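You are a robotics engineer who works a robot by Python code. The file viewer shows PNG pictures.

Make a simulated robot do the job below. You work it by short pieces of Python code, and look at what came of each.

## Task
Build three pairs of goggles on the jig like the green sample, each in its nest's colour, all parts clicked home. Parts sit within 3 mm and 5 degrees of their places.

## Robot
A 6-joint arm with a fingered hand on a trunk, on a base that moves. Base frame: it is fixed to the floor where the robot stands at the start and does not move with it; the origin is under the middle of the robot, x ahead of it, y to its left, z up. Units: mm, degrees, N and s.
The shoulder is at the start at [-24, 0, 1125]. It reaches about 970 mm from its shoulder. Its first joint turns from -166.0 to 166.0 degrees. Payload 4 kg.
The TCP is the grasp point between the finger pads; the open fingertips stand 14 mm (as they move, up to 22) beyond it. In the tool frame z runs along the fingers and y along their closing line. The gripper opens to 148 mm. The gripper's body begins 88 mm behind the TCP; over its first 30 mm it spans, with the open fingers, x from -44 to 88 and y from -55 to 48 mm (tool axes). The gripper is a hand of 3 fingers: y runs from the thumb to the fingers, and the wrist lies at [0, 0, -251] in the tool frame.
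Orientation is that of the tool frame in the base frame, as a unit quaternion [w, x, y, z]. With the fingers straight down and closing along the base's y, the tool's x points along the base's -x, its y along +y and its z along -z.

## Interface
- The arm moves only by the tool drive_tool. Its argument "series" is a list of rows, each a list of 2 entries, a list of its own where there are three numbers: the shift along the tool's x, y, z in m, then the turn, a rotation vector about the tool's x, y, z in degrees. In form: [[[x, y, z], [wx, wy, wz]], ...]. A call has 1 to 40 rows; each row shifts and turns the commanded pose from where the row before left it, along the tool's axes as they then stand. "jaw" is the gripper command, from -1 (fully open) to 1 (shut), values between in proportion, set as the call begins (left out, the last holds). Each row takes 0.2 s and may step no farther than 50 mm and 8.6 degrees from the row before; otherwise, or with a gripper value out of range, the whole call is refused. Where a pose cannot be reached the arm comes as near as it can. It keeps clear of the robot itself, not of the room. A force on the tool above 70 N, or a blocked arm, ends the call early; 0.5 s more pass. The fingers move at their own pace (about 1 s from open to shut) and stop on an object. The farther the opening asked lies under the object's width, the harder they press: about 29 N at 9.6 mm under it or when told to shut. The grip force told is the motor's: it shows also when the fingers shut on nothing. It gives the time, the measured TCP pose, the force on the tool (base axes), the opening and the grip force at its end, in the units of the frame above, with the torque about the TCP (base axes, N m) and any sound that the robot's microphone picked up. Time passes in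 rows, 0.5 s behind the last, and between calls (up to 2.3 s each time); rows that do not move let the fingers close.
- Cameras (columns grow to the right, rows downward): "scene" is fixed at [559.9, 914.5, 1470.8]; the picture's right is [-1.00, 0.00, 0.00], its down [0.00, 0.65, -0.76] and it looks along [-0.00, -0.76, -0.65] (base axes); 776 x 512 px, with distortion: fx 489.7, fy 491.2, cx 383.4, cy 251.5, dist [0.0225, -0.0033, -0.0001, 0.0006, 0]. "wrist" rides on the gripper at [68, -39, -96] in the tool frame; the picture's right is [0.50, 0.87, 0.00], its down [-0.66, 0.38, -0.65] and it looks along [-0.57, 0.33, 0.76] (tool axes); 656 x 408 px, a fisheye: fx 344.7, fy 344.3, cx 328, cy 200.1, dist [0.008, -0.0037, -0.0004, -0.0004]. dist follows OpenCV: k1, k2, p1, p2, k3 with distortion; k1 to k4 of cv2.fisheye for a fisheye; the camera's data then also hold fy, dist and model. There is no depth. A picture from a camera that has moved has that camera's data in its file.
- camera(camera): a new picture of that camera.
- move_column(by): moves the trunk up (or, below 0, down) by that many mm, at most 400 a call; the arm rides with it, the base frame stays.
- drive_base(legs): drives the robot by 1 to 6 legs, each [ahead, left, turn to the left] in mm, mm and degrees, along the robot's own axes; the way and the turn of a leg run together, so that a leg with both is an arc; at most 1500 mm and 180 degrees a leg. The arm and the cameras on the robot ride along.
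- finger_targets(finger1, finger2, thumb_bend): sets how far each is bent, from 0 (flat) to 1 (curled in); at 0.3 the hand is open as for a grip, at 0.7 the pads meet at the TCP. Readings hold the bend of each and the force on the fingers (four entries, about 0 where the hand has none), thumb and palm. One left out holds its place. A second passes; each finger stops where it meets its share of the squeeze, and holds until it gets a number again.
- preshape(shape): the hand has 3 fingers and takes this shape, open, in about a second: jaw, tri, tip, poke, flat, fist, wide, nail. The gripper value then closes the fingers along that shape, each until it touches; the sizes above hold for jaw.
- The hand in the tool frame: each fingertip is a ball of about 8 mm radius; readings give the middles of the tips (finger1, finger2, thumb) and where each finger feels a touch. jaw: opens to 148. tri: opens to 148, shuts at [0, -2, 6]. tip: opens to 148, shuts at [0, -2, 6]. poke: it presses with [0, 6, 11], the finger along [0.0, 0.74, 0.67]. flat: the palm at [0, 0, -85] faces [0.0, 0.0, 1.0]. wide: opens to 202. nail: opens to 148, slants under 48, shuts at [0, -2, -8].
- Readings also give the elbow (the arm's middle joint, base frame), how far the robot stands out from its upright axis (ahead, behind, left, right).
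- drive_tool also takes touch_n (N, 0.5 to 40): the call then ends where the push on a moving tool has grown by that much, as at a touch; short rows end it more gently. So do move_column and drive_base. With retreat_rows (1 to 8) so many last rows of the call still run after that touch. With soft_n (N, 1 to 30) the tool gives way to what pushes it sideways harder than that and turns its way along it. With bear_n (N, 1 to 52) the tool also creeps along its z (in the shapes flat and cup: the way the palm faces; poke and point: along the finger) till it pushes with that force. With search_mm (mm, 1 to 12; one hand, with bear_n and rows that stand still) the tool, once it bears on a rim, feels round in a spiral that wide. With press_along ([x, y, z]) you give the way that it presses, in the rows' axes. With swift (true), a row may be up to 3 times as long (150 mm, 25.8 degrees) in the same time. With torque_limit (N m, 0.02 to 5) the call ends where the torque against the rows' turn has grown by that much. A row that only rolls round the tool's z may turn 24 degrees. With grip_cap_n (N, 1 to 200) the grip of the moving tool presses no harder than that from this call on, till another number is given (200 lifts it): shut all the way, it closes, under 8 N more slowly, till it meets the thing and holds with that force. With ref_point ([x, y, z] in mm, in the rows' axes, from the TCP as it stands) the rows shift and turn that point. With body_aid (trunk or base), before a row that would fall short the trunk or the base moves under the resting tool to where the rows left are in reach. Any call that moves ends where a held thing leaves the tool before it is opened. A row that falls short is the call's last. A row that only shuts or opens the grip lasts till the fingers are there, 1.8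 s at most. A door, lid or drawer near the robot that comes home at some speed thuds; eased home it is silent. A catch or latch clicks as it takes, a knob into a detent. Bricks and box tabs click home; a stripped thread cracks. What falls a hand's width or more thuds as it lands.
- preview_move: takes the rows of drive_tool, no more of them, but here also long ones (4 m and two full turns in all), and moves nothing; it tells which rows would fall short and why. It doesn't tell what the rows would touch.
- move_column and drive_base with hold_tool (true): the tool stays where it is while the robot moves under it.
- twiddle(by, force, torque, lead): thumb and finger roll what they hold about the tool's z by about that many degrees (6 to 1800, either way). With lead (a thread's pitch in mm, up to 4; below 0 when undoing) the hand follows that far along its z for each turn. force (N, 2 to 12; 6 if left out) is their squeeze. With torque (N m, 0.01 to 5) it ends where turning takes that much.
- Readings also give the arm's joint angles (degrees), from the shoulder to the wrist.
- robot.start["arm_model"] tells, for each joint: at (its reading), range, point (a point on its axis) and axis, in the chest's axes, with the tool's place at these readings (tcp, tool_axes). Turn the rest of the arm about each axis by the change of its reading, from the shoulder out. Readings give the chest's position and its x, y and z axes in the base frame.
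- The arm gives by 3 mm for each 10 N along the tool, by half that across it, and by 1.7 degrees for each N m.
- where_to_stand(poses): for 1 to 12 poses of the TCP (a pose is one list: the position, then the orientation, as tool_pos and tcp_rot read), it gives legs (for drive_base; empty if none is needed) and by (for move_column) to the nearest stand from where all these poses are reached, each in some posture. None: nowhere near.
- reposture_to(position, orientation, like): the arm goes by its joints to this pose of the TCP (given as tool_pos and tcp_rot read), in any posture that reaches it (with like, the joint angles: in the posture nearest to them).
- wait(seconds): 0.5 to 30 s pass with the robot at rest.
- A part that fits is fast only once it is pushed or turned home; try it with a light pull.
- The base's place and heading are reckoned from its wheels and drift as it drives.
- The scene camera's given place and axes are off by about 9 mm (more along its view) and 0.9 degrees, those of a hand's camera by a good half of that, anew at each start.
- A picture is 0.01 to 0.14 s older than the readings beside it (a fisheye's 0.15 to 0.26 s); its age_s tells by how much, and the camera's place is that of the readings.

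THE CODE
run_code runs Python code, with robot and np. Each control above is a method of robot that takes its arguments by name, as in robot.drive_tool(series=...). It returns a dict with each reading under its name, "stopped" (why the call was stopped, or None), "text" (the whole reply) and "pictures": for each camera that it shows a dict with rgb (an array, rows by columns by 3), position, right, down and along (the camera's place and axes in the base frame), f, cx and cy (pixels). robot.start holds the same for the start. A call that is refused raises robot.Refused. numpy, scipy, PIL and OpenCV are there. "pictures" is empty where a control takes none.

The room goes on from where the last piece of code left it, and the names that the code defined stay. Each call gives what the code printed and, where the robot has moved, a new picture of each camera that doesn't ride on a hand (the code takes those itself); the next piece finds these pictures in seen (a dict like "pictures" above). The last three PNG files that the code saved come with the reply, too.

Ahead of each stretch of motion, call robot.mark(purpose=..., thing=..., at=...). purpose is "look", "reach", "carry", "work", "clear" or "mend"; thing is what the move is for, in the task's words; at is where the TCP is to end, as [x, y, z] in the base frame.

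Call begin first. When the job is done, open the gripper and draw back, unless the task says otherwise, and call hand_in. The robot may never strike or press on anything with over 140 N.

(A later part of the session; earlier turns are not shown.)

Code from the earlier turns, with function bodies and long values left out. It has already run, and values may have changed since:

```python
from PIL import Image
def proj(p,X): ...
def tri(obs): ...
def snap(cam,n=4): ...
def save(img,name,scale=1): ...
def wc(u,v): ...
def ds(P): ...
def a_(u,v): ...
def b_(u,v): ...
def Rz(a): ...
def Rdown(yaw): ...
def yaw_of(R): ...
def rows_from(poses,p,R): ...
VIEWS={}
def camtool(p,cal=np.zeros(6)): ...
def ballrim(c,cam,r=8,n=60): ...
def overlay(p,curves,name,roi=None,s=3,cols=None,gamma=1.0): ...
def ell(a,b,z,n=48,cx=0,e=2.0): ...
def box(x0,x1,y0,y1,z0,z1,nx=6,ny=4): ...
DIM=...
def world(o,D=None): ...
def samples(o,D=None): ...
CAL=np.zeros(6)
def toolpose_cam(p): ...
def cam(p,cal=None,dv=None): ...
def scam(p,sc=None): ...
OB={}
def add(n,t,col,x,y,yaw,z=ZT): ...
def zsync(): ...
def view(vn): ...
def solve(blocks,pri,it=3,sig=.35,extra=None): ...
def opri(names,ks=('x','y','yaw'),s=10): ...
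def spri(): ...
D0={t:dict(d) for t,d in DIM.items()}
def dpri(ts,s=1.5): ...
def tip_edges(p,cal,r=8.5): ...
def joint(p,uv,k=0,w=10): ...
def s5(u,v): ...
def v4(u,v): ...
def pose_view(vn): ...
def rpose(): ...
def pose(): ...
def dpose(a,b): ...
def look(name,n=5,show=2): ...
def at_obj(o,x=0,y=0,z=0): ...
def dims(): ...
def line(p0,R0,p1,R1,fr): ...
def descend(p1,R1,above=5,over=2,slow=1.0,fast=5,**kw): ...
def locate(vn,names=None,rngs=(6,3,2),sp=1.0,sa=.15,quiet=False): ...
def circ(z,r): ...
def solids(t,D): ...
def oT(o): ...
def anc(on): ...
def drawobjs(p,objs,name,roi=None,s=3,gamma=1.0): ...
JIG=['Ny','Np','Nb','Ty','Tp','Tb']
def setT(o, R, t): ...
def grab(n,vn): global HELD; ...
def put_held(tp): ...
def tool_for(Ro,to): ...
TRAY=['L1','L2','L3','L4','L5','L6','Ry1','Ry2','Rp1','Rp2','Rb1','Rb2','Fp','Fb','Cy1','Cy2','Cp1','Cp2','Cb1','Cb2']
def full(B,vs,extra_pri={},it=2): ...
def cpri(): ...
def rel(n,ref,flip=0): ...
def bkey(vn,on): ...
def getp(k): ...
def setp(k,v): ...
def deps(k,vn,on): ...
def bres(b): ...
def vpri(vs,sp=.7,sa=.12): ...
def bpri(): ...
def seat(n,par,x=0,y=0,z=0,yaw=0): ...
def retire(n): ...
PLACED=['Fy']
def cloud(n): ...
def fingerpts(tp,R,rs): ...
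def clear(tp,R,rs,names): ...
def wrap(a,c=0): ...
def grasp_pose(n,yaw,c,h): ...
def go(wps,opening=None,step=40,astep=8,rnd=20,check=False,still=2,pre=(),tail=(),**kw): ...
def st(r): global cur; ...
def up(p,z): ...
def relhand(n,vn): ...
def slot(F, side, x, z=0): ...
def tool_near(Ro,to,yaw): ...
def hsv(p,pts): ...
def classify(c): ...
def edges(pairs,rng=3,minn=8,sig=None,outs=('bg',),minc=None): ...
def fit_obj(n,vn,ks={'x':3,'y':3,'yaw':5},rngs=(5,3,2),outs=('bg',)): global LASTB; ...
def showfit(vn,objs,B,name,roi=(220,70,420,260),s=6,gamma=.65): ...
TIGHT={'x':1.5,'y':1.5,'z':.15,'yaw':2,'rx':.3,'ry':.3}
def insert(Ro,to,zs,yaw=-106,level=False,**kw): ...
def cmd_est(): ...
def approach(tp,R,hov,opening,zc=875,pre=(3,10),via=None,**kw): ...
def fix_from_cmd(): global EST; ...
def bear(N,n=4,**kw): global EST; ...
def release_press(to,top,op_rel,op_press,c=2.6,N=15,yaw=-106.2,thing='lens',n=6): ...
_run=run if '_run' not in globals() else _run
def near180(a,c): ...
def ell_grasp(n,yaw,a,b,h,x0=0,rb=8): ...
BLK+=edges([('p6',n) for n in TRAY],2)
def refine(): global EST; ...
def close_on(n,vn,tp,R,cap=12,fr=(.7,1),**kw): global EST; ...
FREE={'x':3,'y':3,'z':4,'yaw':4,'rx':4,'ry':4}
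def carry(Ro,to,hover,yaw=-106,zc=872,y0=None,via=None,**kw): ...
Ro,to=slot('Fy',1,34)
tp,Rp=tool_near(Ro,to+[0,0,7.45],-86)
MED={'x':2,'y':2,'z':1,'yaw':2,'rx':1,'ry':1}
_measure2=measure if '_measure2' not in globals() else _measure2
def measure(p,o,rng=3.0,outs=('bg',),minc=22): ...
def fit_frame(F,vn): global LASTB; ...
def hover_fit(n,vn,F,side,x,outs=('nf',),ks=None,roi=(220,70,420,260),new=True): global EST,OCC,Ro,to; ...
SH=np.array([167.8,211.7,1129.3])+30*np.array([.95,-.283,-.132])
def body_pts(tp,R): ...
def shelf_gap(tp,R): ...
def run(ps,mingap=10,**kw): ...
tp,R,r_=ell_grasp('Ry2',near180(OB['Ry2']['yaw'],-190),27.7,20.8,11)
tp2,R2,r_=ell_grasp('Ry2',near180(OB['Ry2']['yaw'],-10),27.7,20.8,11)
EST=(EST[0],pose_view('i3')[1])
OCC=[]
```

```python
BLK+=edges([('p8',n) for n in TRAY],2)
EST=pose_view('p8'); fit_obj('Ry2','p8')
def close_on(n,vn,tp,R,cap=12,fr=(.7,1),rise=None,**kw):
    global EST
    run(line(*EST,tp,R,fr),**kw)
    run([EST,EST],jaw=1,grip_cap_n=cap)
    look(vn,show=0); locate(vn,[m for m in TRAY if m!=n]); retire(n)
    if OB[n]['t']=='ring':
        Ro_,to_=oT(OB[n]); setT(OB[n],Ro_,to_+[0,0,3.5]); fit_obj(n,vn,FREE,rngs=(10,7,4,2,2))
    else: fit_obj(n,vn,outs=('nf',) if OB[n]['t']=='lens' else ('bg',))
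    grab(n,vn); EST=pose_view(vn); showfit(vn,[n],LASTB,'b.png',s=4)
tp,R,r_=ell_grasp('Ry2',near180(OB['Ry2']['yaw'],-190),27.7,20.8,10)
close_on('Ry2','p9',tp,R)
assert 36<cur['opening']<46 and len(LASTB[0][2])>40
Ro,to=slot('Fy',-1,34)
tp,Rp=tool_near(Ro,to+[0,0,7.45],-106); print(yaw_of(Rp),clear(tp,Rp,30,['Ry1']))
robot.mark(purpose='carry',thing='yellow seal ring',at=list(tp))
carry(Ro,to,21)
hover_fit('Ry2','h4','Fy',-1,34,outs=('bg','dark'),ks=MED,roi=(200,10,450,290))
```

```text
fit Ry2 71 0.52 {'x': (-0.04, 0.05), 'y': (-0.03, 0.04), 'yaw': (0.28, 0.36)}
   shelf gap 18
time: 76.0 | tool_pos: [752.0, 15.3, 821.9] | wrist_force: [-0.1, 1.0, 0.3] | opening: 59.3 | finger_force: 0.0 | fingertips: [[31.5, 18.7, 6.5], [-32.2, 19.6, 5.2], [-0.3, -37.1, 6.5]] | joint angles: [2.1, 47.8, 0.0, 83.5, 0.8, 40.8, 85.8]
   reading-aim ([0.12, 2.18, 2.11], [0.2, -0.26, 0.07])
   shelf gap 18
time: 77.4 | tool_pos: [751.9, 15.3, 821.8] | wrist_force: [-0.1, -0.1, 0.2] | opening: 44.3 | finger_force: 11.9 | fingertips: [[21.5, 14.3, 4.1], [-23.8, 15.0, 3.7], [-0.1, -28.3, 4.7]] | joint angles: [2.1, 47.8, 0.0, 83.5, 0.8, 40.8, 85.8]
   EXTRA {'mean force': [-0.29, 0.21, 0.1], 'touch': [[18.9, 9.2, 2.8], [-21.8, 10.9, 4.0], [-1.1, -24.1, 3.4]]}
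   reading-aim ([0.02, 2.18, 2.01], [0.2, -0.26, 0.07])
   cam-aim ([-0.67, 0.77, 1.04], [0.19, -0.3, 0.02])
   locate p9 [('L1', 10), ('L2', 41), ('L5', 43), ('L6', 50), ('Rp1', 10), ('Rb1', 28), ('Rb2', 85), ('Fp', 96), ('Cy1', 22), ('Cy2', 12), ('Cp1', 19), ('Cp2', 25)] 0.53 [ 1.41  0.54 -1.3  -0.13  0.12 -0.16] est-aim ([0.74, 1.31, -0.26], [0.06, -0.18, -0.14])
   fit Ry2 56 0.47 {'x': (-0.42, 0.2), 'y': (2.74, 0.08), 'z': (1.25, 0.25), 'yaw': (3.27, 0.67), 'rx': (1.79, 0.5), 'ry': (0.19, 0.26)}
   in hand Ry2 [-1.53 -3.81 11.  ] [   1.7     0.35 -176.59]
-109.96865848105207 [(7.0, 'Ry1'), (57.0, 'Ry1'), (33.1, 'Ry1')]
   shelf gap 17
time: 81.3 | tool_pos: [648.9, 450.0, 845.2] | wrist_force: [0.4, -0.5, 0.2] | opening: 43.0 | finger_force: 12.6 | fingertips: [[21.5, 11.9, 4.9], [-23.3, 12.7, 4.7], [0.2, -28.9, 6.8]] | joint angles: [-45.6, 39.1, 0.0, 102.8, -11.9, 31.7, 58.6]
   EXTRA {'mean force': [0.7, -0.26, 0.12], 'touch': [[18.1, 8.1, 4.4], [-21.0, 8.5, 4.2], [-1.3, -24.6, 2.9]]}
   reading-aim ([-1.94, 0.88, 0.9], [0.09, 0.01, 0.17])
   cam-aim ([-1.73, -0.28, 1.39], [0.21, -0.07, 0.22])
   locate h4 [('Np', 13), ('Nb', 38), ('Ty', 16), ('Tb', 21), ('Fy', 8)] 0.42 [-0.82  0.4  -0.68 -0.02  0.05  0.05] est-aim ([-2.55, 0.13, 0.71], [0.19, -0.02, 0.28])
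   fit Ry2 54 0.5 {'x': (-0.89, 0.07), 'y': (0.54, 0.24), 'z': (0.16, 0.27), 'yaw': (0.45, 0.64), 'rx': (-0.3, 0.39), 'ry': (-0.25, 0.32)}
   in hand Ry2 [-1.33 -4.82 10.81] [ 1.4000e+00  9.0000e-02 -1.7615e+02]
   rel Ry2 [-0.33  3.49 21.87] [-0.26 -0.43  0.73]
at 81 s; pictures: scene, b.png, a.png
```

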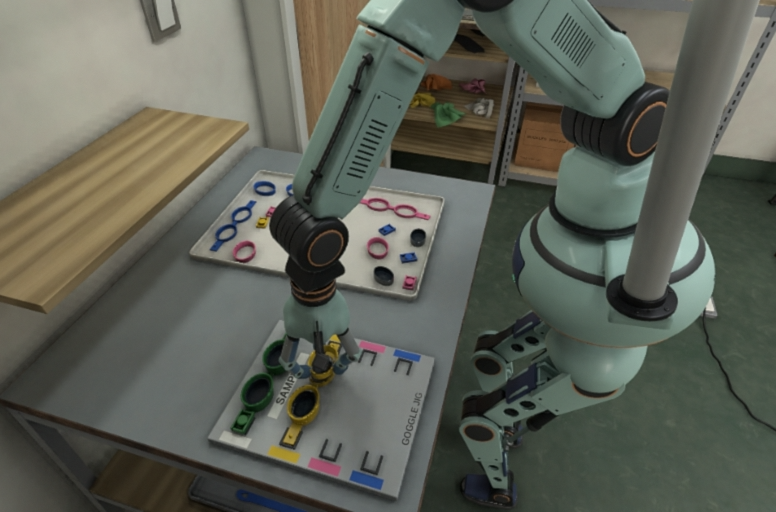

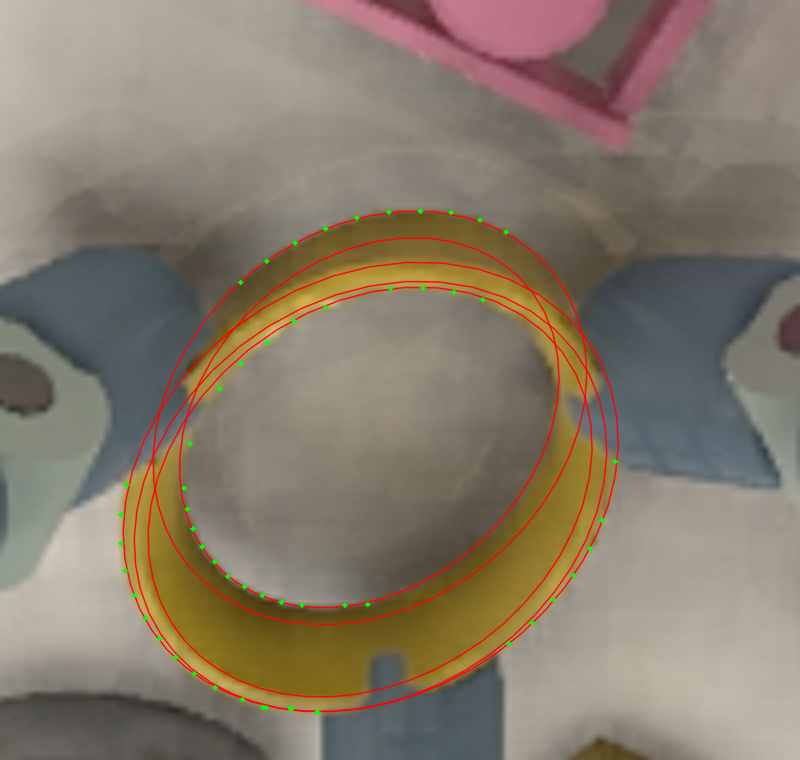

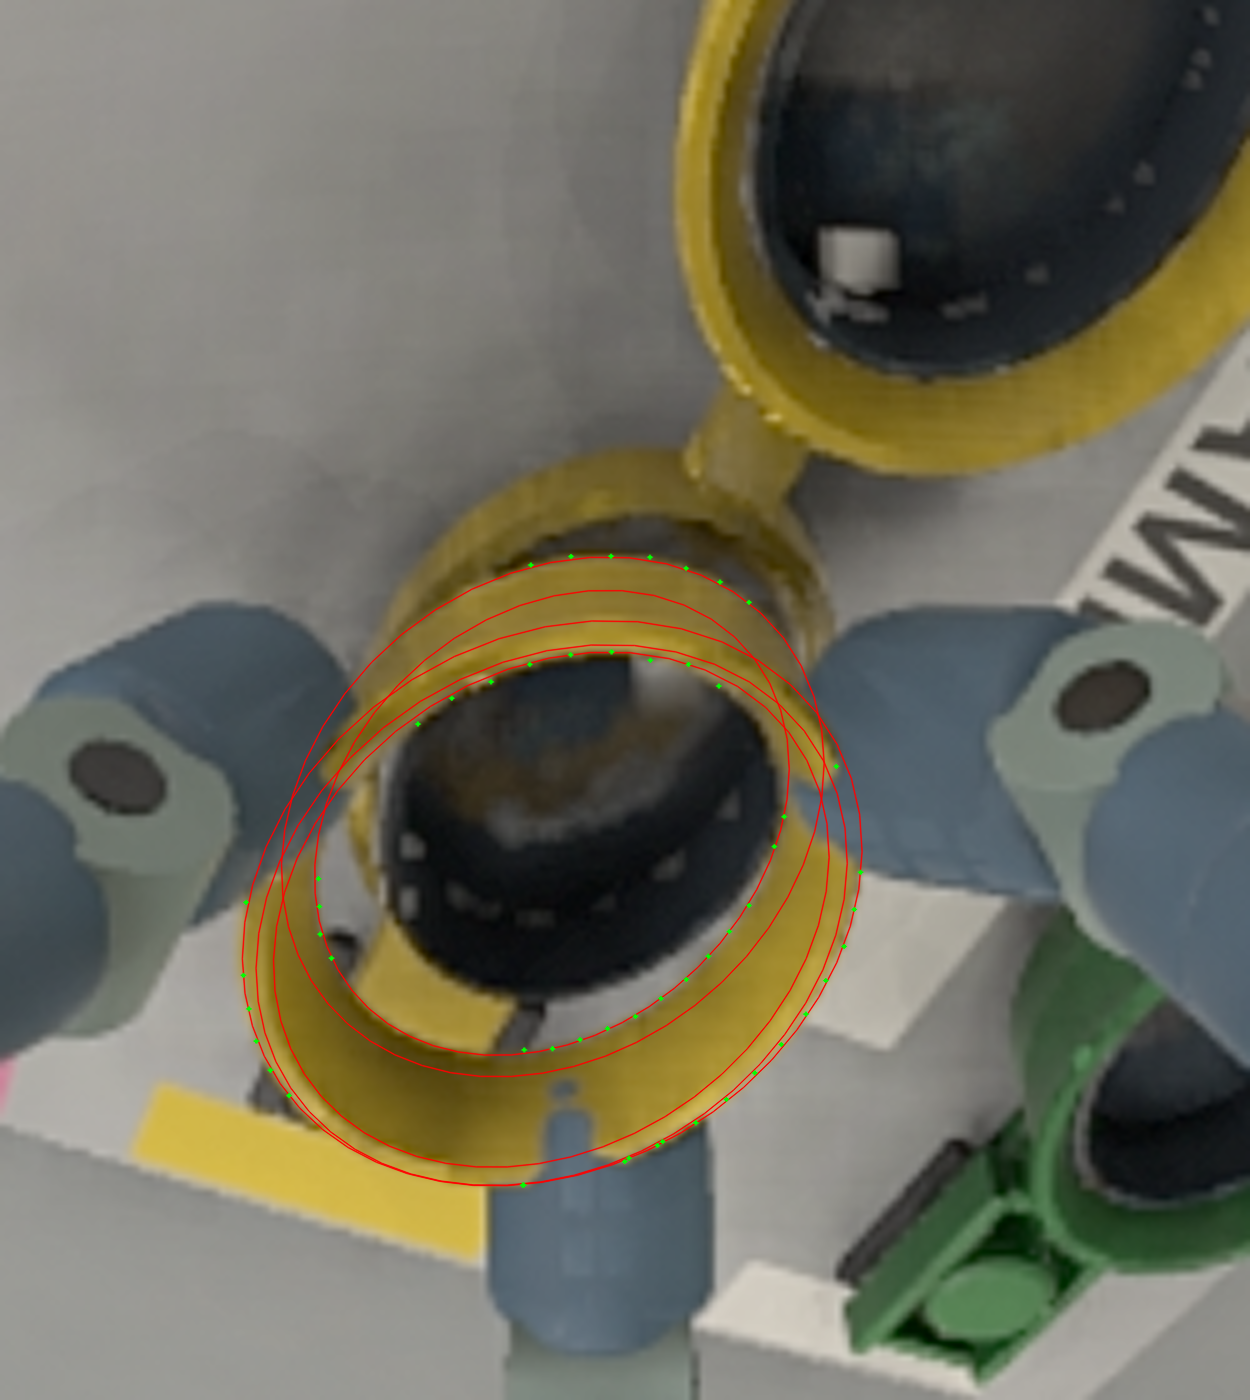

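```python
_measure3=measure if '_measure3' not in globals() else _measure3
def measure(p,o,rng=3.0,outs=('bg',),minc=22):
    m=_measure3(p,o,rng,outs,minc)
    if m is not None and o['t']=='ring' and 'par' in o:
        A,B=samples(o); i=m[:,0].astype(int); c=proj(p,oT(o)[1]+[0,0,12])[0]
        m=m[(i>=48)&(i<144)&(((m[:,1:3]-c)*m[:,3:5]).sum(1)>0)]
        if len(m)==0: return None
    return m
OB['Ng']=dict(t='none',col='',x=0,y=-135,z=0,yaw=0,par='J')
OB['Fg']=dict(t='frame',col='green',x=0,y=0,z=0,yaw=0,par='Ng')
for k,s in (('1',1),('2',-1)):
    OB['Rg'+k]=dict(t='ring',col='green',x=34*s,y=0,z=7.5,yaw=0,par='Fg')
    OB['Lg'+k]=dict(t='lens',col='dark',x=34*s,y=0,z=1.4,yaw=0,par='Fg')
    OB['Cg'+k]=dict(t='clip',col='green',x=80*s,y=0,z=3.1,yaw=0,par='Fg')
SAMPLE=['Fg','Rg1','Rg2','Cg1','Cg2']
jv=['v9','v11','h1','i1','j1','h2','i2','h3','i3','h4']
OCC=['Rg1','Rg2','Lg1','Lg2']
for v in jv[:-1]: pass
for rng in (10,6,3,2):
    B=edges([(v,n) for v in jv+['s1','v4'] for n in SAMPLE],rng,sig=max(.5,rng/4))
    pri={('o','Ng','y'):(-135,10),('o','Ng','x'):(0,1),('o','Ng','yaw'):(0,.5),**{('o',n,'z'):(7.5,2) for n in('Rg1','Rg2')},**{('o',n,'z'):(3.1,2) for n in('Cg1','Cg2')},('o','Cg1','x'):(80,3),('o','Cg2','x'):(-80,3),('b','f','green'):(0,.3)}
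    rms,sd=solve(B,pri,2)
print(rms,{k[1:]:round(float(getp(k)),2) for k in pri})
drawobjs(view('h1'),SAMPLE,'a.png',(340,0,656,320),4,.7)
drawobjs(view('h4'),SAMPLE+['Ry1'],'b.png',(300,0,656,320),4,.7);
```

```text
0.5366513280972096 {('Ng', 'y'): -134.98, ('Ng', 'x'): 0.46, ('Ng', 'yaw'): -0.17, ('Rg1', 'z'): 7.9, ('Rg2', 'z'): 7.52, ('Cg1', 'z'): 4.2, ('Cg2', 'z'): 4.5, ('Cg1', 'x'): 80.43, ('Cg2', 'x'): -78.59, ('f', 'green'): 0.37}
at 81 s; pictures: a.png, b.png
```

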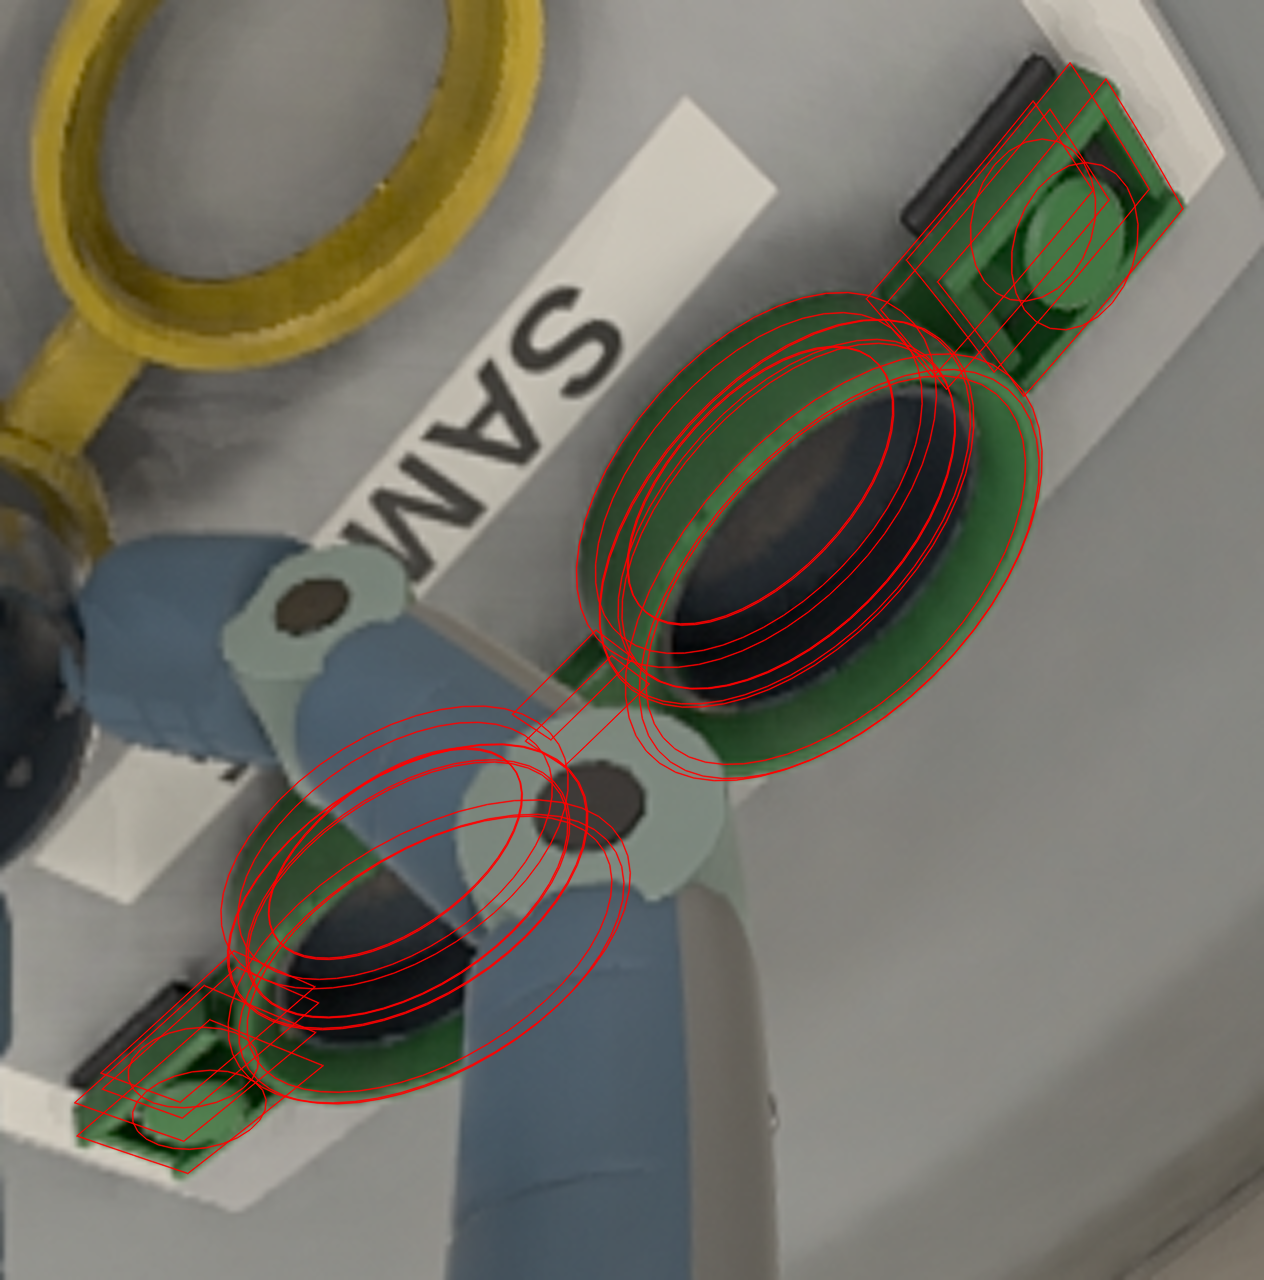

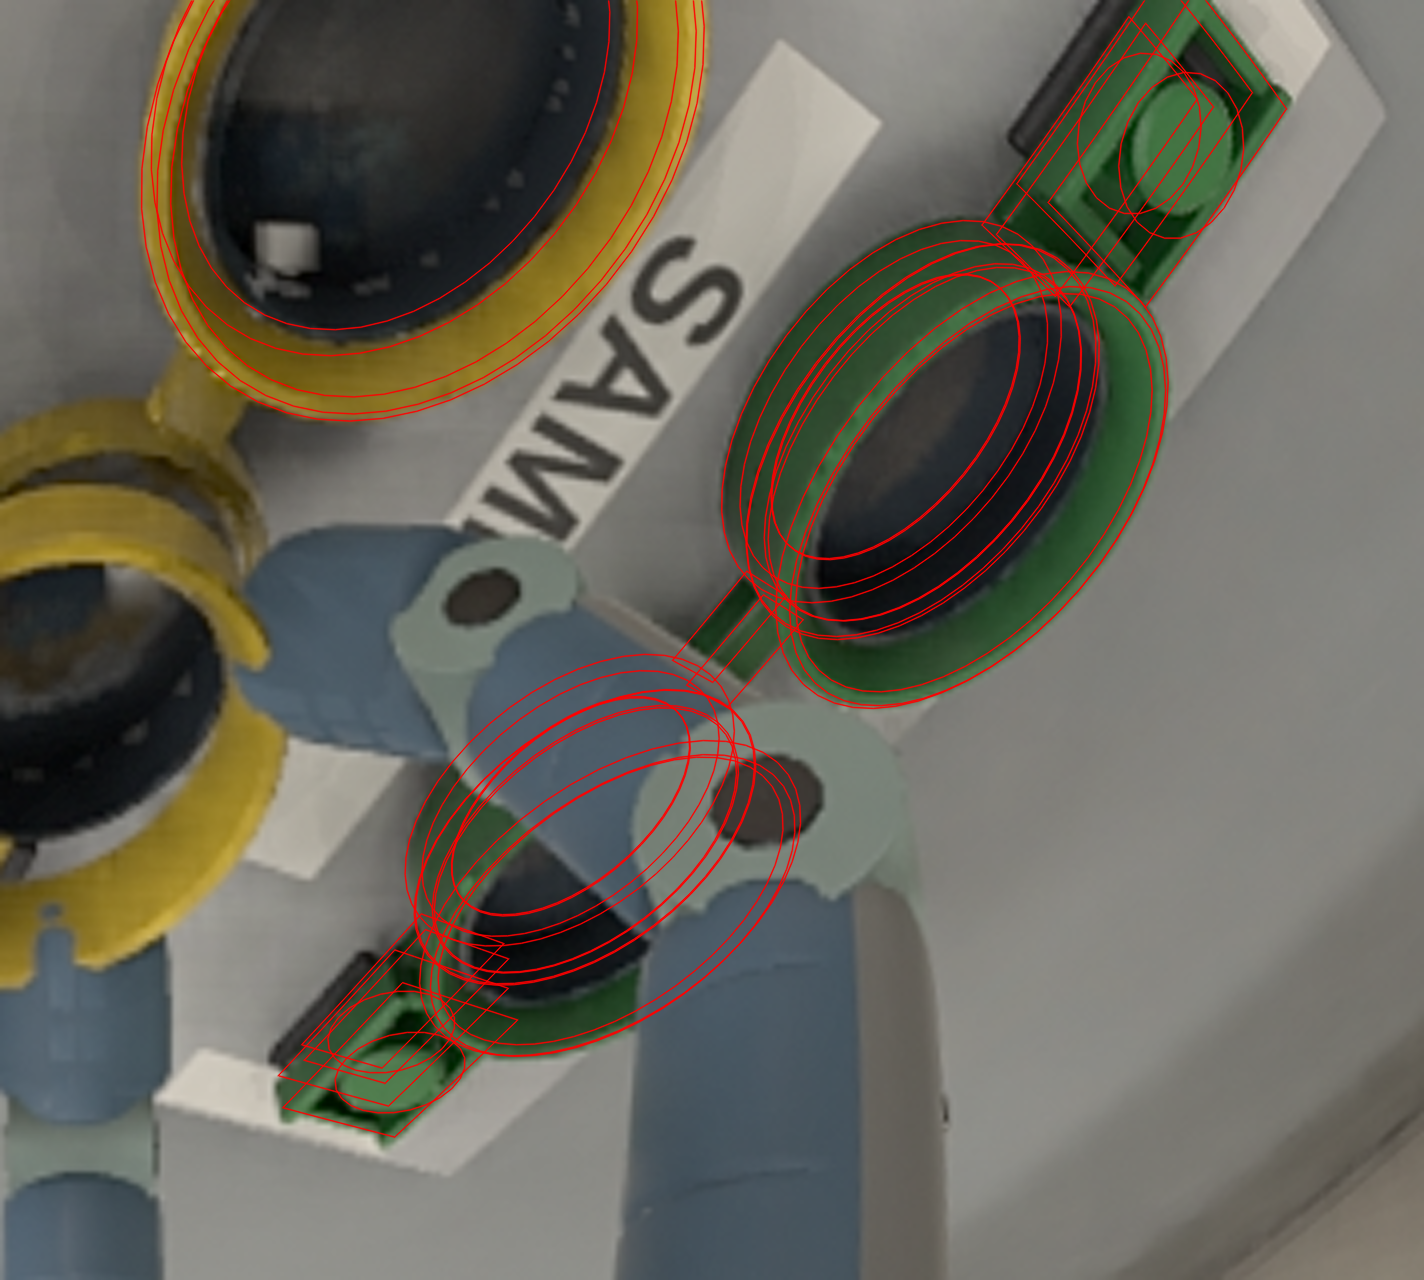

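```python
for n in('Rg1','Rg2'): OB[n]['z']=7.7
OCC0=['Rg1','Rg2','Lg1','Lg2']
def marks(): return JIG+['Fg','Rg1','Rg2']+[m for m in PLACED if OB[m]['t'] in('frame','ring')]
def hover_fit(n,vn,F,side,x,outs=('nf',),ks=None,roi=(220,70,420,260),new=True):
    global EST,Ro,to,OCC
    if new: look(vn,show=0)
    put_held(pose_view(vn)); OCC=OCC0+PLACED+[n]
    locate(vn,marks()); put_held(pose_view(vn))
    fit_frame(F,vn); BF=LASTB
    fit_obj(n,vn,ks or TIGHT,rngs=(4,3,2),outs=outs); grab(n,vn)
    Ro,to=slot(F,side,x); rel(n,(Ro,to)); EST=pose_view(vn); OCC=OCC0+PLACED
    showfit(vn,[n],LASTB+BF,'a.png',roi=roi,s=5)
hover_fit('Ry2','h4','Fy',-1,34,outs=('bg','dark'),ks=MED,new=False)
insert(Ro,to,(19.5,17.3,15.7,14.2,12.8,11.3,10,8.8,7.6,6.5,6.5,6.5),yaw=-110,touch_n=9)
hover_fit('Ry2','i4','Fy',-1,34,outs=('bg','dark'),ks=MED)
```

```text
locate h4 [('Np', 13), ('Nb', 38), ('Ty', 15), ('Tb', 22), ('Fg', 20), ('Rg1', 41), ('Ry1', 24)] 0.42 [-0.75  0.25 -0.91 -0.18  0.12 -0.06] est-aim ([-2.48, -0.03, 0.48], [0.03, 0.05, 0.16])
   fit Ry2 53 0.54 {'x': (0.01, 0.07), 'y': (0.03, 0.24), 'z': (-0.04, 0.27), 'yaw': (-0.15, 0.65), 'rx': (-0.21, 0.4), 'ry': (0.04, 0.34)}
   in hand Ry2 [-1.3  -4.82 10.85] [ 1.190e+00  1.400e-01 -1.763e+02]
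   rel Ry2 [-0.45  3.38 21.6 ] [-0.45 -0.22  0.45]
time: 83.9 | tool_pos: [652.5, 450.2, 832.8] | wrist_force: [0.4, 0.7, 1.9] | opening: 42.5 | finger_force: 11.9 | fingertips: [[23.2, 11.5, 4.9], [-23.3, 12.7, 4.7], [0.2, -28.9, 6.8]] | joint angles: [-44.8, 41.4, 0.0, 100.7, -10.2, 32.4, 56.9]
   EXTRA {'mean force': [0.09, 0.73, 2.07], 'touch': [[20.2, 6.6, 3.6], [-21.8, 9.1, 4.3], [-0.8, -26.0, 3.8]], 'heard': 'snap'}
   reading-aim ([0.46, 1.7, 3.27], [0.2, -0.28, 0.05])
   cam-aim ([0.7, -0.43, 2.71], [0.11, -0.38, -0.09])
   locate i4 [('Ny', 11), ('Nb', 38), ('Ty', 20), ('Tp', 8), ('Tb', 24), ('Fg', 21), ('Rg1', 37), ('Ry1', 22)] 0.41 [-0.3   0.22 -0.7  -0.19  0.02  0.02] est-aim ([0.39, -0.21, 2.01], [-0.08, -0.36, -0.07])
   fit Ry2 44 0.74 {'x': (-0.28, 0.09), 'y': (-0.47, 0.42), 'z': (-0.86, 0.43), 'yaw': (-0.44, 0.83), 'rx': (-0.29, 0.57), 'ry': (0.02, 0.39)}
   in hand Ry2 [-1.84 -4.93 11.71] [ 9.0000e-01  1.6000e-01 -1.7674e+02]
   rel Ry2 [-0.61 -0.37  7.62] [ 0.54  0.13 -0.51]
at 84 s; pictures: scene, a.png
```

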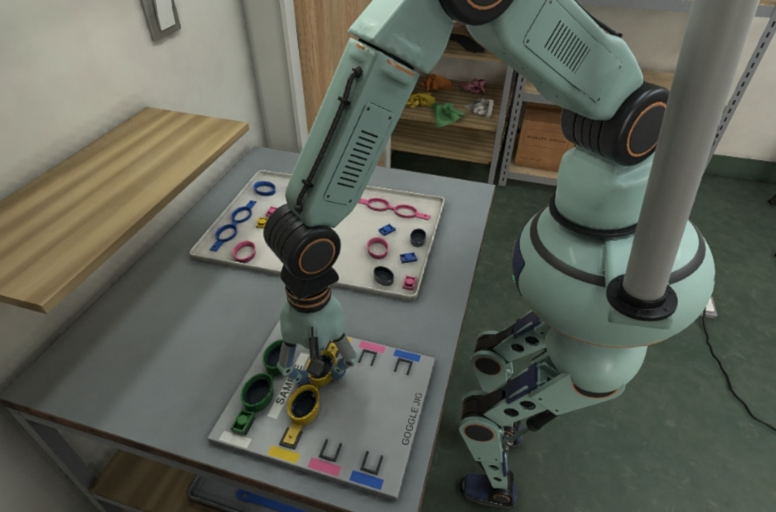

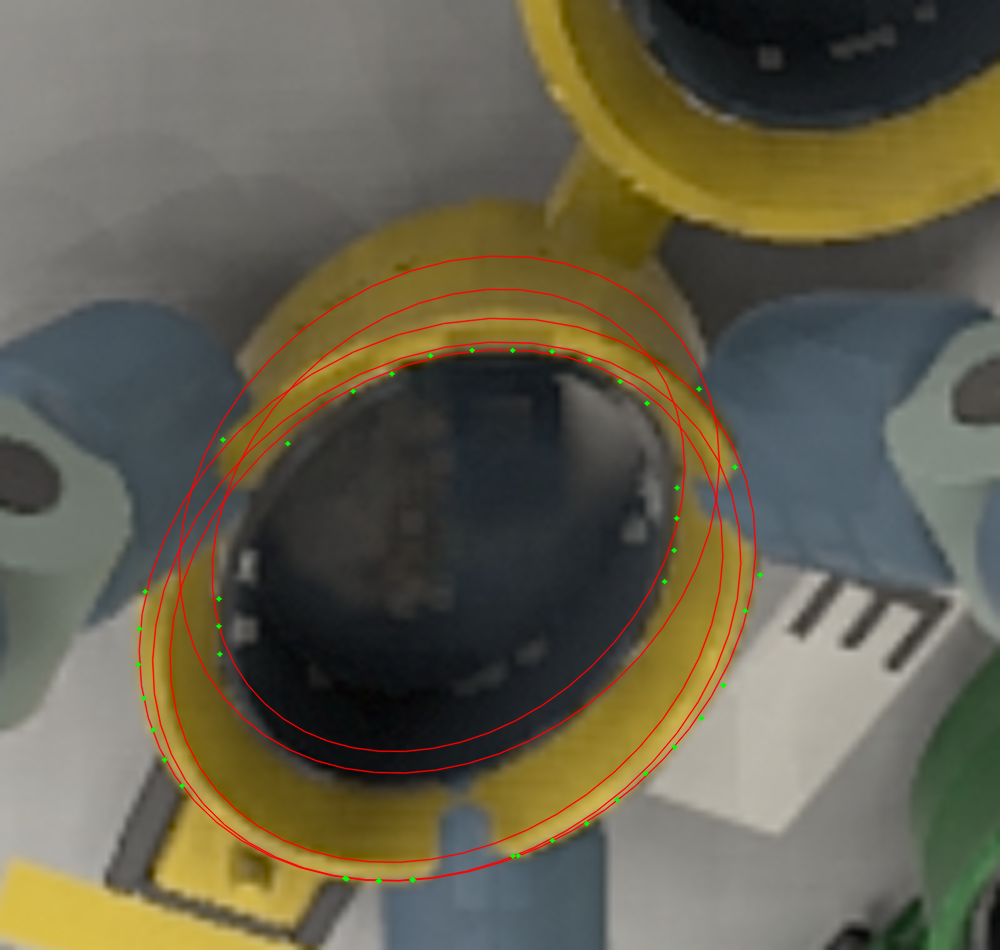

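```python
seat('Ry2','Fy',-34,0,7.6,0); PLACED.append('Ry2')
_solids1=solids if '_solids1' not in globals() else _solids1
def solids(t,D):
    if t=='clip':
        l,w,h,k=D['l'],D['w'],D['h'],D['k']; e=D['le']
        S=[box(-l,l,w-k,w,0,h,12,1),box(-l,l,-w,-w+k,0,h,12,1)]
        S+=[box(e-D['ke'],e,-w+k,w-k,0,D['he'],1,6),box(-e,-e+D['ke'],-w+k,w-k,0,D['he'],1,6)]
        return S+[([ell(D['r'],D['r'],0,24),ell(D['r'],D['r'],D['hk'],24)],'cap')]
    if t=='stud': return [([ell(D['r'],D['r'],0,16),ell(D['r'],D['r'],D['h']-1,16),ell(D['r']-.8,D['r']-.8,D['h'],16)],'cap')]
    return _solids1(t,D)
BLK=[b for b in BLK if OB[b[1]]['t']!='clip']
DIM['clip']=dict(l=16,w=10.5,h=6,k=2.5,le=15,ke=2.5,he=4.5,r=7.6,hk=8); D0['clip']=dict(DIM['clip'])
DIM['stud']=dict(r=2.5,h=5)
OCC=[]
CL=[n for n in TRAY if OB[n]['t']=='clip']
cv_=['v2','v3','v4','p1','p2','p3','p4','p5','p6','p7','p8','p9']
for rng in (3,2,2):
    B=edges([(v,n) for v in cv_+['v1'] for n in CL],rng)
    rms,sd=solve(B,{**opri(CL),**dpri(['clip'])},2)
print(rms,{k:round(float(v),2) for k,v in DIM['clip'].items()}); BLK+=B
def around(vn,X,h=45):
    u=proj(view(vn),X)[0]; x0=int(np.clip(u[0]-h,0,656-2*h)); y0=int(np.clip(u[1]-h,0,408-2*h)); return (x0,y0,x0+2*h,y0+2*h)
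ims=[]
for v,n in [('p3','Cb1'),('p8','Cp1'),('p1','Cb1'),('p8','Cy1')]:
    roi=around(v,at_obj(OB[n],0,0,3),56); ims.append(np.vstack([drawobjs(view(v),[n],None,roi,4,.7),drawobjs(view(v),[],None,roi,4,.7)]))
Image.fromarray(np.hstack(ims)).save('a.png')
ims=[]
for v,F,s in [('v4','Fy_0',-1),('v3','Fy_0',1),('h3','Fy',1),('h2','Fy',1),('k1','Fy',-1),('v3','Fb',1)]:
    OB['st']=dict(t='stud',col='yellow',x=79.5*s,y=0,z=3.1,yaw=0,par=F)
    roi=around(v,at_obj(OB['st'],0,0,2),18); ims.append(np.vstack([drawobjs(view(v),['st'],None,roi,8,.7),drawobjs(view(v),[],None,roi,8,.7)]))
Image.fromarray(np.hstack(ims)).save('b.png')
```

```text
0.473838758487264 {'l': 15.77, 'w': 10.35, 'h': 6.92, 'k': 2.4, 'le': 15.89, 'ke': 2.92, 'he': 5.14, 'r': 7.67, 'hk': 8.47}
at 84 s; pictures: a.png, b.png
```

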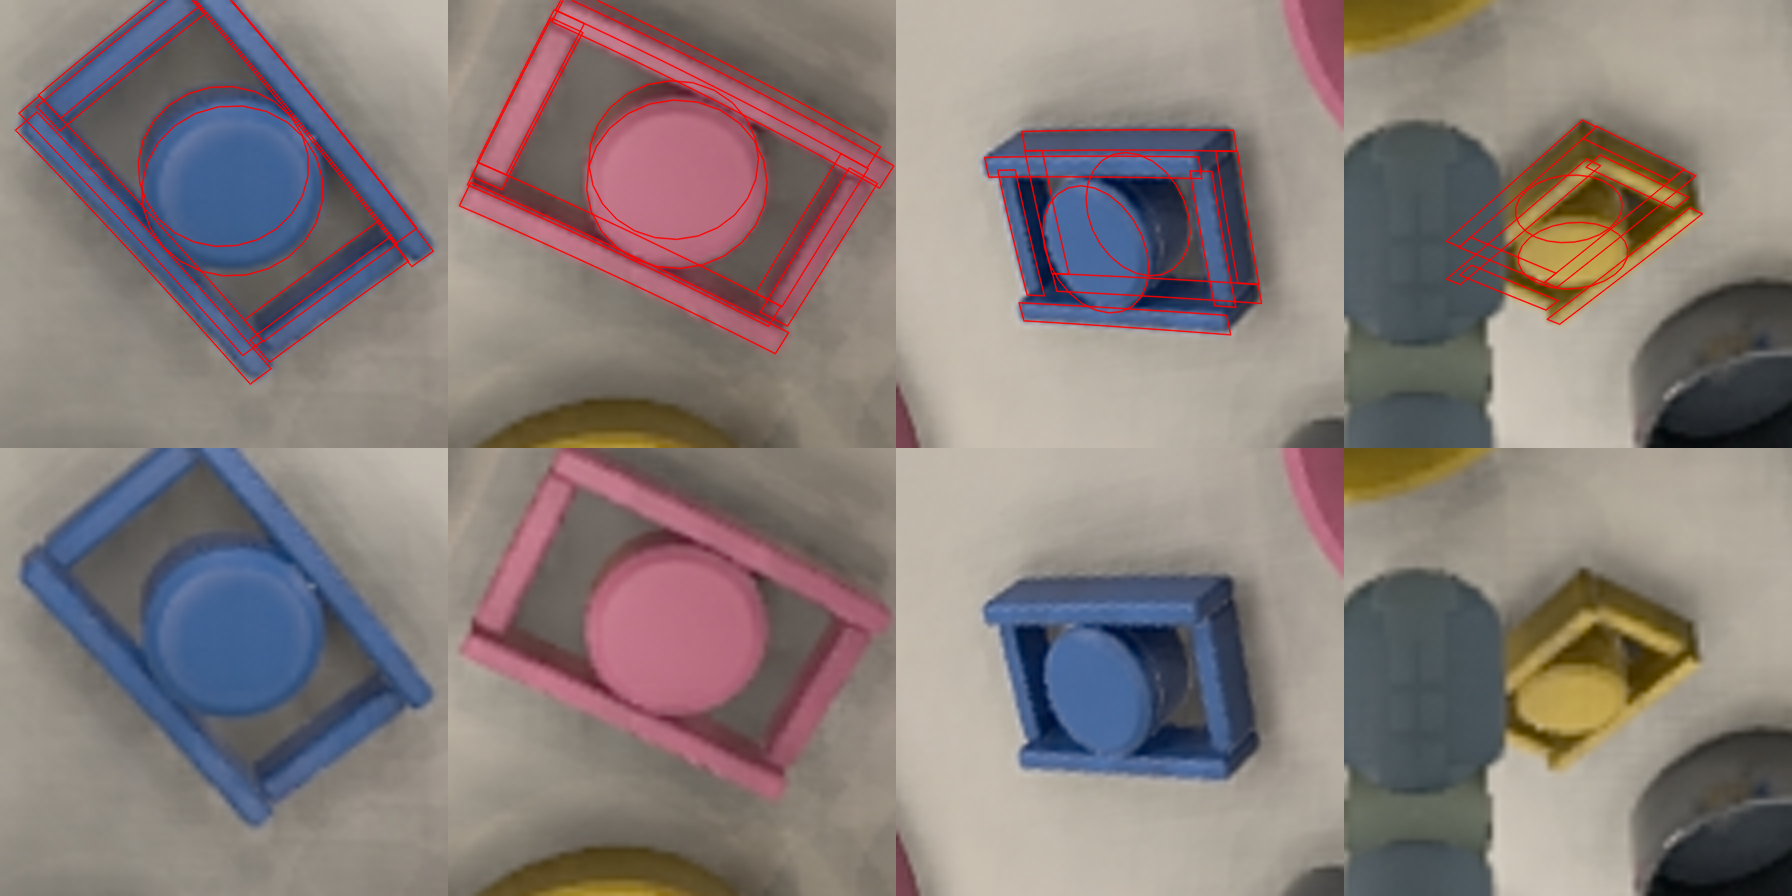

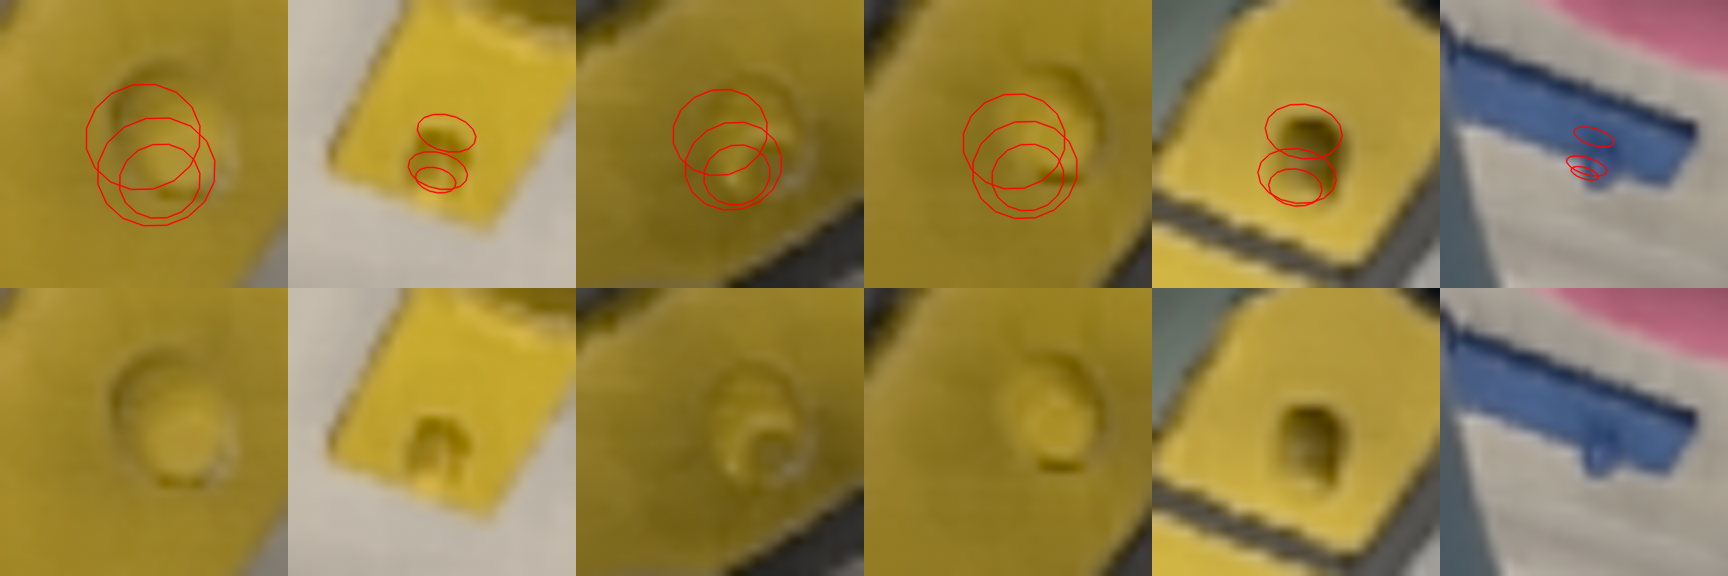

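```python
XS=81.0
o=OB['Cy1']; yaw=near180(o['yaw']+90,-106); R=Rdown(yaw); tp=at_obj(o,0,0,14.5)-R[:,1]*3
print(yaw,clear(tp,R,28,[m for m in TRAY if m!='Cy1']+['wall']))
fix_from_cmd(); EST=(EST[0],pose_view('i4')[1]); p0,R0=EST
robot.mark(purpose='reach',thing='yellow clip',at=list(tp))
go([(up(p0,875),R0),(up(p0*.55+tp*.45,885),Rdown(-110))],opening=56,pre=(.3,4,13),still=0)
r=robot.preshape(shape='nail'); st(r); print(r['text'])
go([(up(tp,872),R),(tp+[0,0,28],R)],opening=40,tail=(-4,-5))
OCC=[]
look('p10'); locate('p10',TRAY); relhand('Cy1','p10'); print(cur['text'])
```

```text
-110.66724055239331 [(20.3, 'L5'), (3.2, 'L6'), (24.1, 'L6')]
time: 87.2 | tool_pos: [671.8, 236.2, 884.4] | wrist_force: [-0.9, 0.4, -0.1] | opening: 55.7 | finger_force: 0.1 | fingertips: [[31.4, 18.3, 6.1], [-31.3, 18.0, 5.6], [-0.1, -36.1, 5.3]] | joint angles: [-20.7, 29.6, 0.0, 109.9, -5.0, 33.5, 28.0]
   reading-aim ([3.11, 0.74, -0.6], [-0.16, 0.03, 0.21])
time: 88.1 | tool_pos: [671.7, 236.2, 884.4] | wrist_force: [0.2, 0.2, 0.3] | opening: 138.8 | finger_force: 0.0 | fingertips: [[70.1, 41.2, 6.1], [-70.4, 41.1, 6.2], [-0.5, -82.0, 6.5]] | joint angles: [-20.8, 29.6, 0.0, 109.9, -5.2, 33.5, 28.2]
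time: 88.1
tool_pos: [671.7, 236.2, 884.4]
tcp_rot: [0.001, 0.819, 0.574, -0.001]
wrist_force: [0.2, 0.2, 0.3]
wrist_torque: [0.03, -0.02, -0.01]
opening: 138.8
finger_force: 0.0
shape: nail
bend: [0.3, 0.3, 0.33]
finger forces: [0.0, 0.0, 0.1, 0.0, 0.1, 0.0]
fingertips: [[70.1, 41.2, 6.1], [-70.4, 41.1, 6.2], [-0.5, -82.0, 6.5]]
joint angles: [-20.8, 29.6, 0.0, 109.9, -5.2, 33.5, 28.2]
elbow: [452.0, 210.9, 1402.8]
trunk travel left (down, up): [-275.0, 42.0]
robot x, y, heading: [220.9, 197.7, -16.7]
stands out: [480.0, 278.0, 342.0, 260.0]
chest position: [169.2, 211.8, 1128.5]
chest axes: [[0.9499, -0.283, -0.1322], [0.2856, 0.9584, 0.0], [0.1267, -0.0378, 0.9912]]
time: 91.1 | tool_pos: [690.4, -24.0, 839.2] | wrist_force: [-0.2, 0.2, 0.0] | opening: 39.7 | finger_force: 0.0 | fingertips: [[23.8, 14.2, -7.8], [-24.6, 14.6, -8.4], [0.3, -27.7, -8.1]] | joint angles: [8.1, 41.2, 0.0, 94.6, 1.8, 36.9, -5.8]
   EXTRA {'mean force': [0.09, 0.35, 0.21]}
   reading-aim ([2.19, 1.05, -2.09], [0.09, 0.07, 0.3])
   cam-aim ([1.32, 0.1, -2.57], [0.04, 0.09, 0.31])
   locate p10 [('L5', 26), ('L6', 37), ('Rb1', 64), ('Fp', 156), ('Fb', 69), ('Cy1', 42), ('Cy2', 47), ('Cp1', 46)] 0.37 [ 0.68  0.27 -0.34  0.12  0.03 -0.12] est-aim ([2.0, 0.37, -2.91], [0.16, 0.12, 0.18])
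   obj in tool Cy1 [-1.12  1.35 34.58] 89.82
time: 91.1
tool_pos: [690.4, -24.0, 839.2]
tcp_rot: [-0.001, 0.821, 0.571, 0.0]
wrist_force: [-0.2, 0.2, 0.0]
mean force: [0.09, 0.35, 0.21]
wrist_torque: [0.0, 0.0, 0.02]
opening: 39.7
finger_force: 0.0
shape: nail
bend: [0.63, 0.64, 0.52]
finger forces: [0.0, 0.0, 0.1, 0.1, 0.0, 0.0]
fingertips: [[23.8, 14.2, -7.8], [-24.6, 14.6, -8.4], [0.3, -27.7, -8.1]]
joint angles: [8.1, 41.2, 0.0, 94.6, 1.8, 36.9, -5.8]
elbow: [473.2, 80.6, 1341.6]
joints allow a turn about the tool's z of: [170.0, -160.0]
trunk travel left (down, up): [-275.0, 42.0]
robot x, y, heading: [220.9, 197.7, -16.7]
stands out: [566.0, 278.0, 342.0, 260.0]
chest position: [169.2, 211.8, 1128.5]
chest axes: [[0.9499, -0.283, -0.1322], [0.2856, 0.9584, 0.0], [0.1267, -0.0378, 0.9912]]
at 91 s; pictures: scene, p10.png
```

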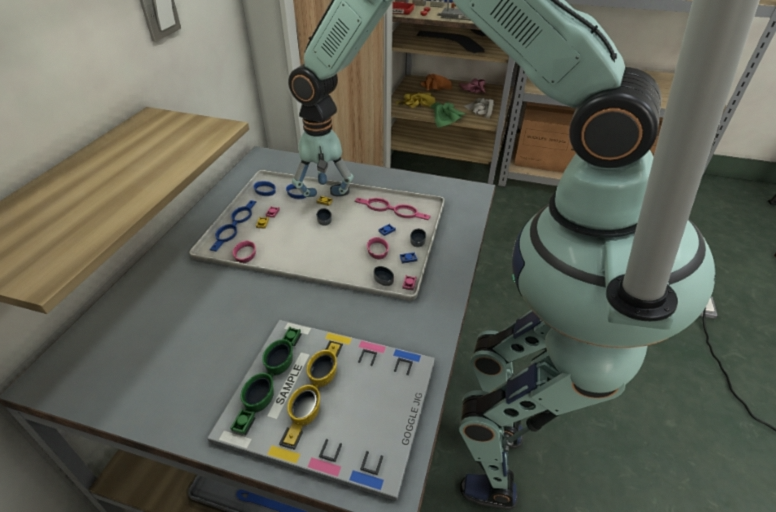

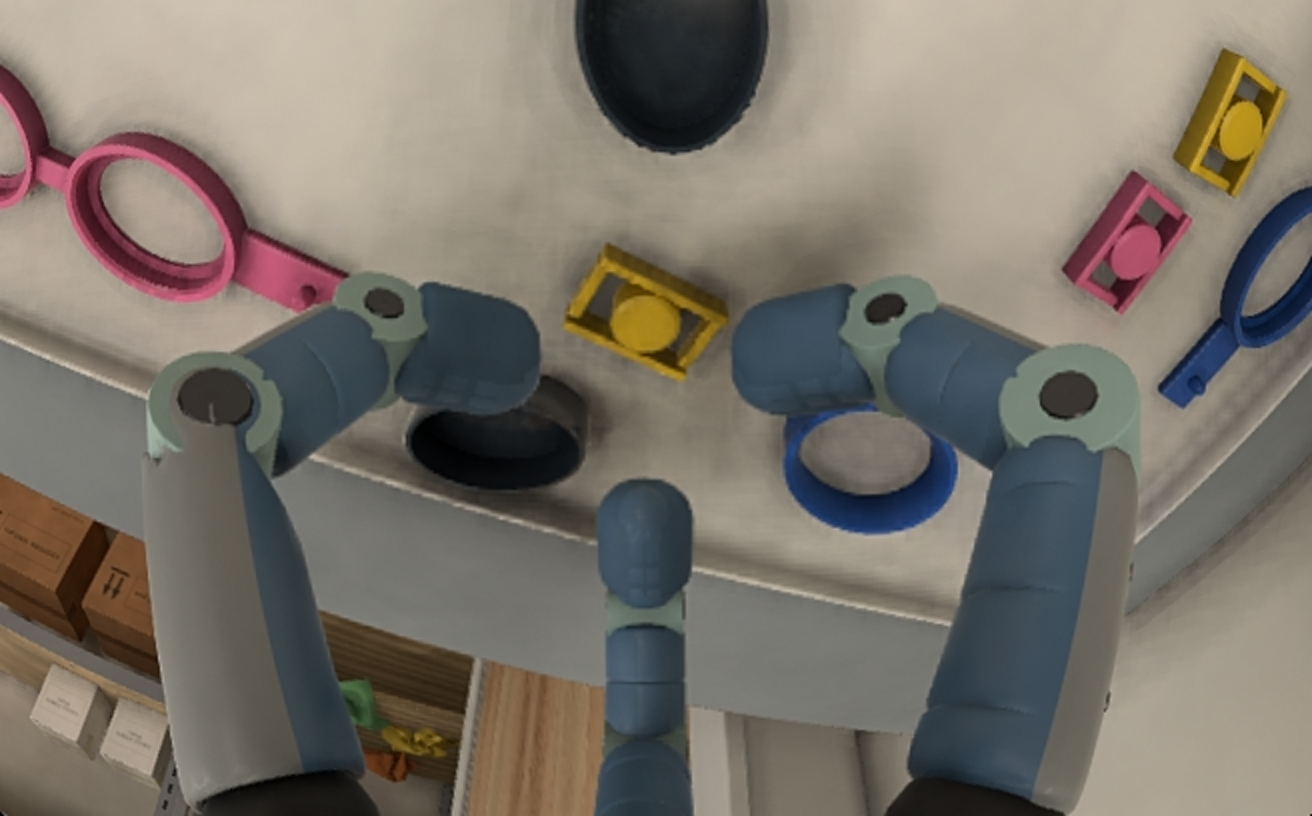

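```python
p=VIEWS['p10']
print('nail',joint(p,wc(885,308)),joint(p,wc(1069,395)),joint(p,wc(384,303),2),joint(p,wc(215,398),2))
p=VIEWS['p8']
print('jaw59',joint(p,wc(897,281)),joint(p,wc(1031,396)),joint(p,wc(409,317),2),joint(p,wc(228,397),2))
p=VIEWS['p2']
print('jaw35',joint(p,(220+1175/6,70+490/6)),joint(p,(220+80/6,70+590/6),2))
S7=snap('scene',12); save(S7['rgb'][140:225,275:375],'a.png',12)
p=VIEWS['p10']; c=camtool(p,CAL)
overlay(p,[proj(c,ballrim(t_,c['position'])) for t_ in p['tips']],'b.png',(150,100,500,330),s=4,gamma=.7);
```

```text
nail [ 47.8 -17.8] [ 63.7 -46.8] [ 49.3 -16.7] [ 62.7 -46.2]
jaw59 [ 51.3 -12.9] [ 59.6 -44.6] [ 44.9 -17.5] [ 61.4 -45.2]
jaw35 [ 40.6 -11.5] [ 35.5 -16.4]
at 91 s; pictures: a.png, b.png
```

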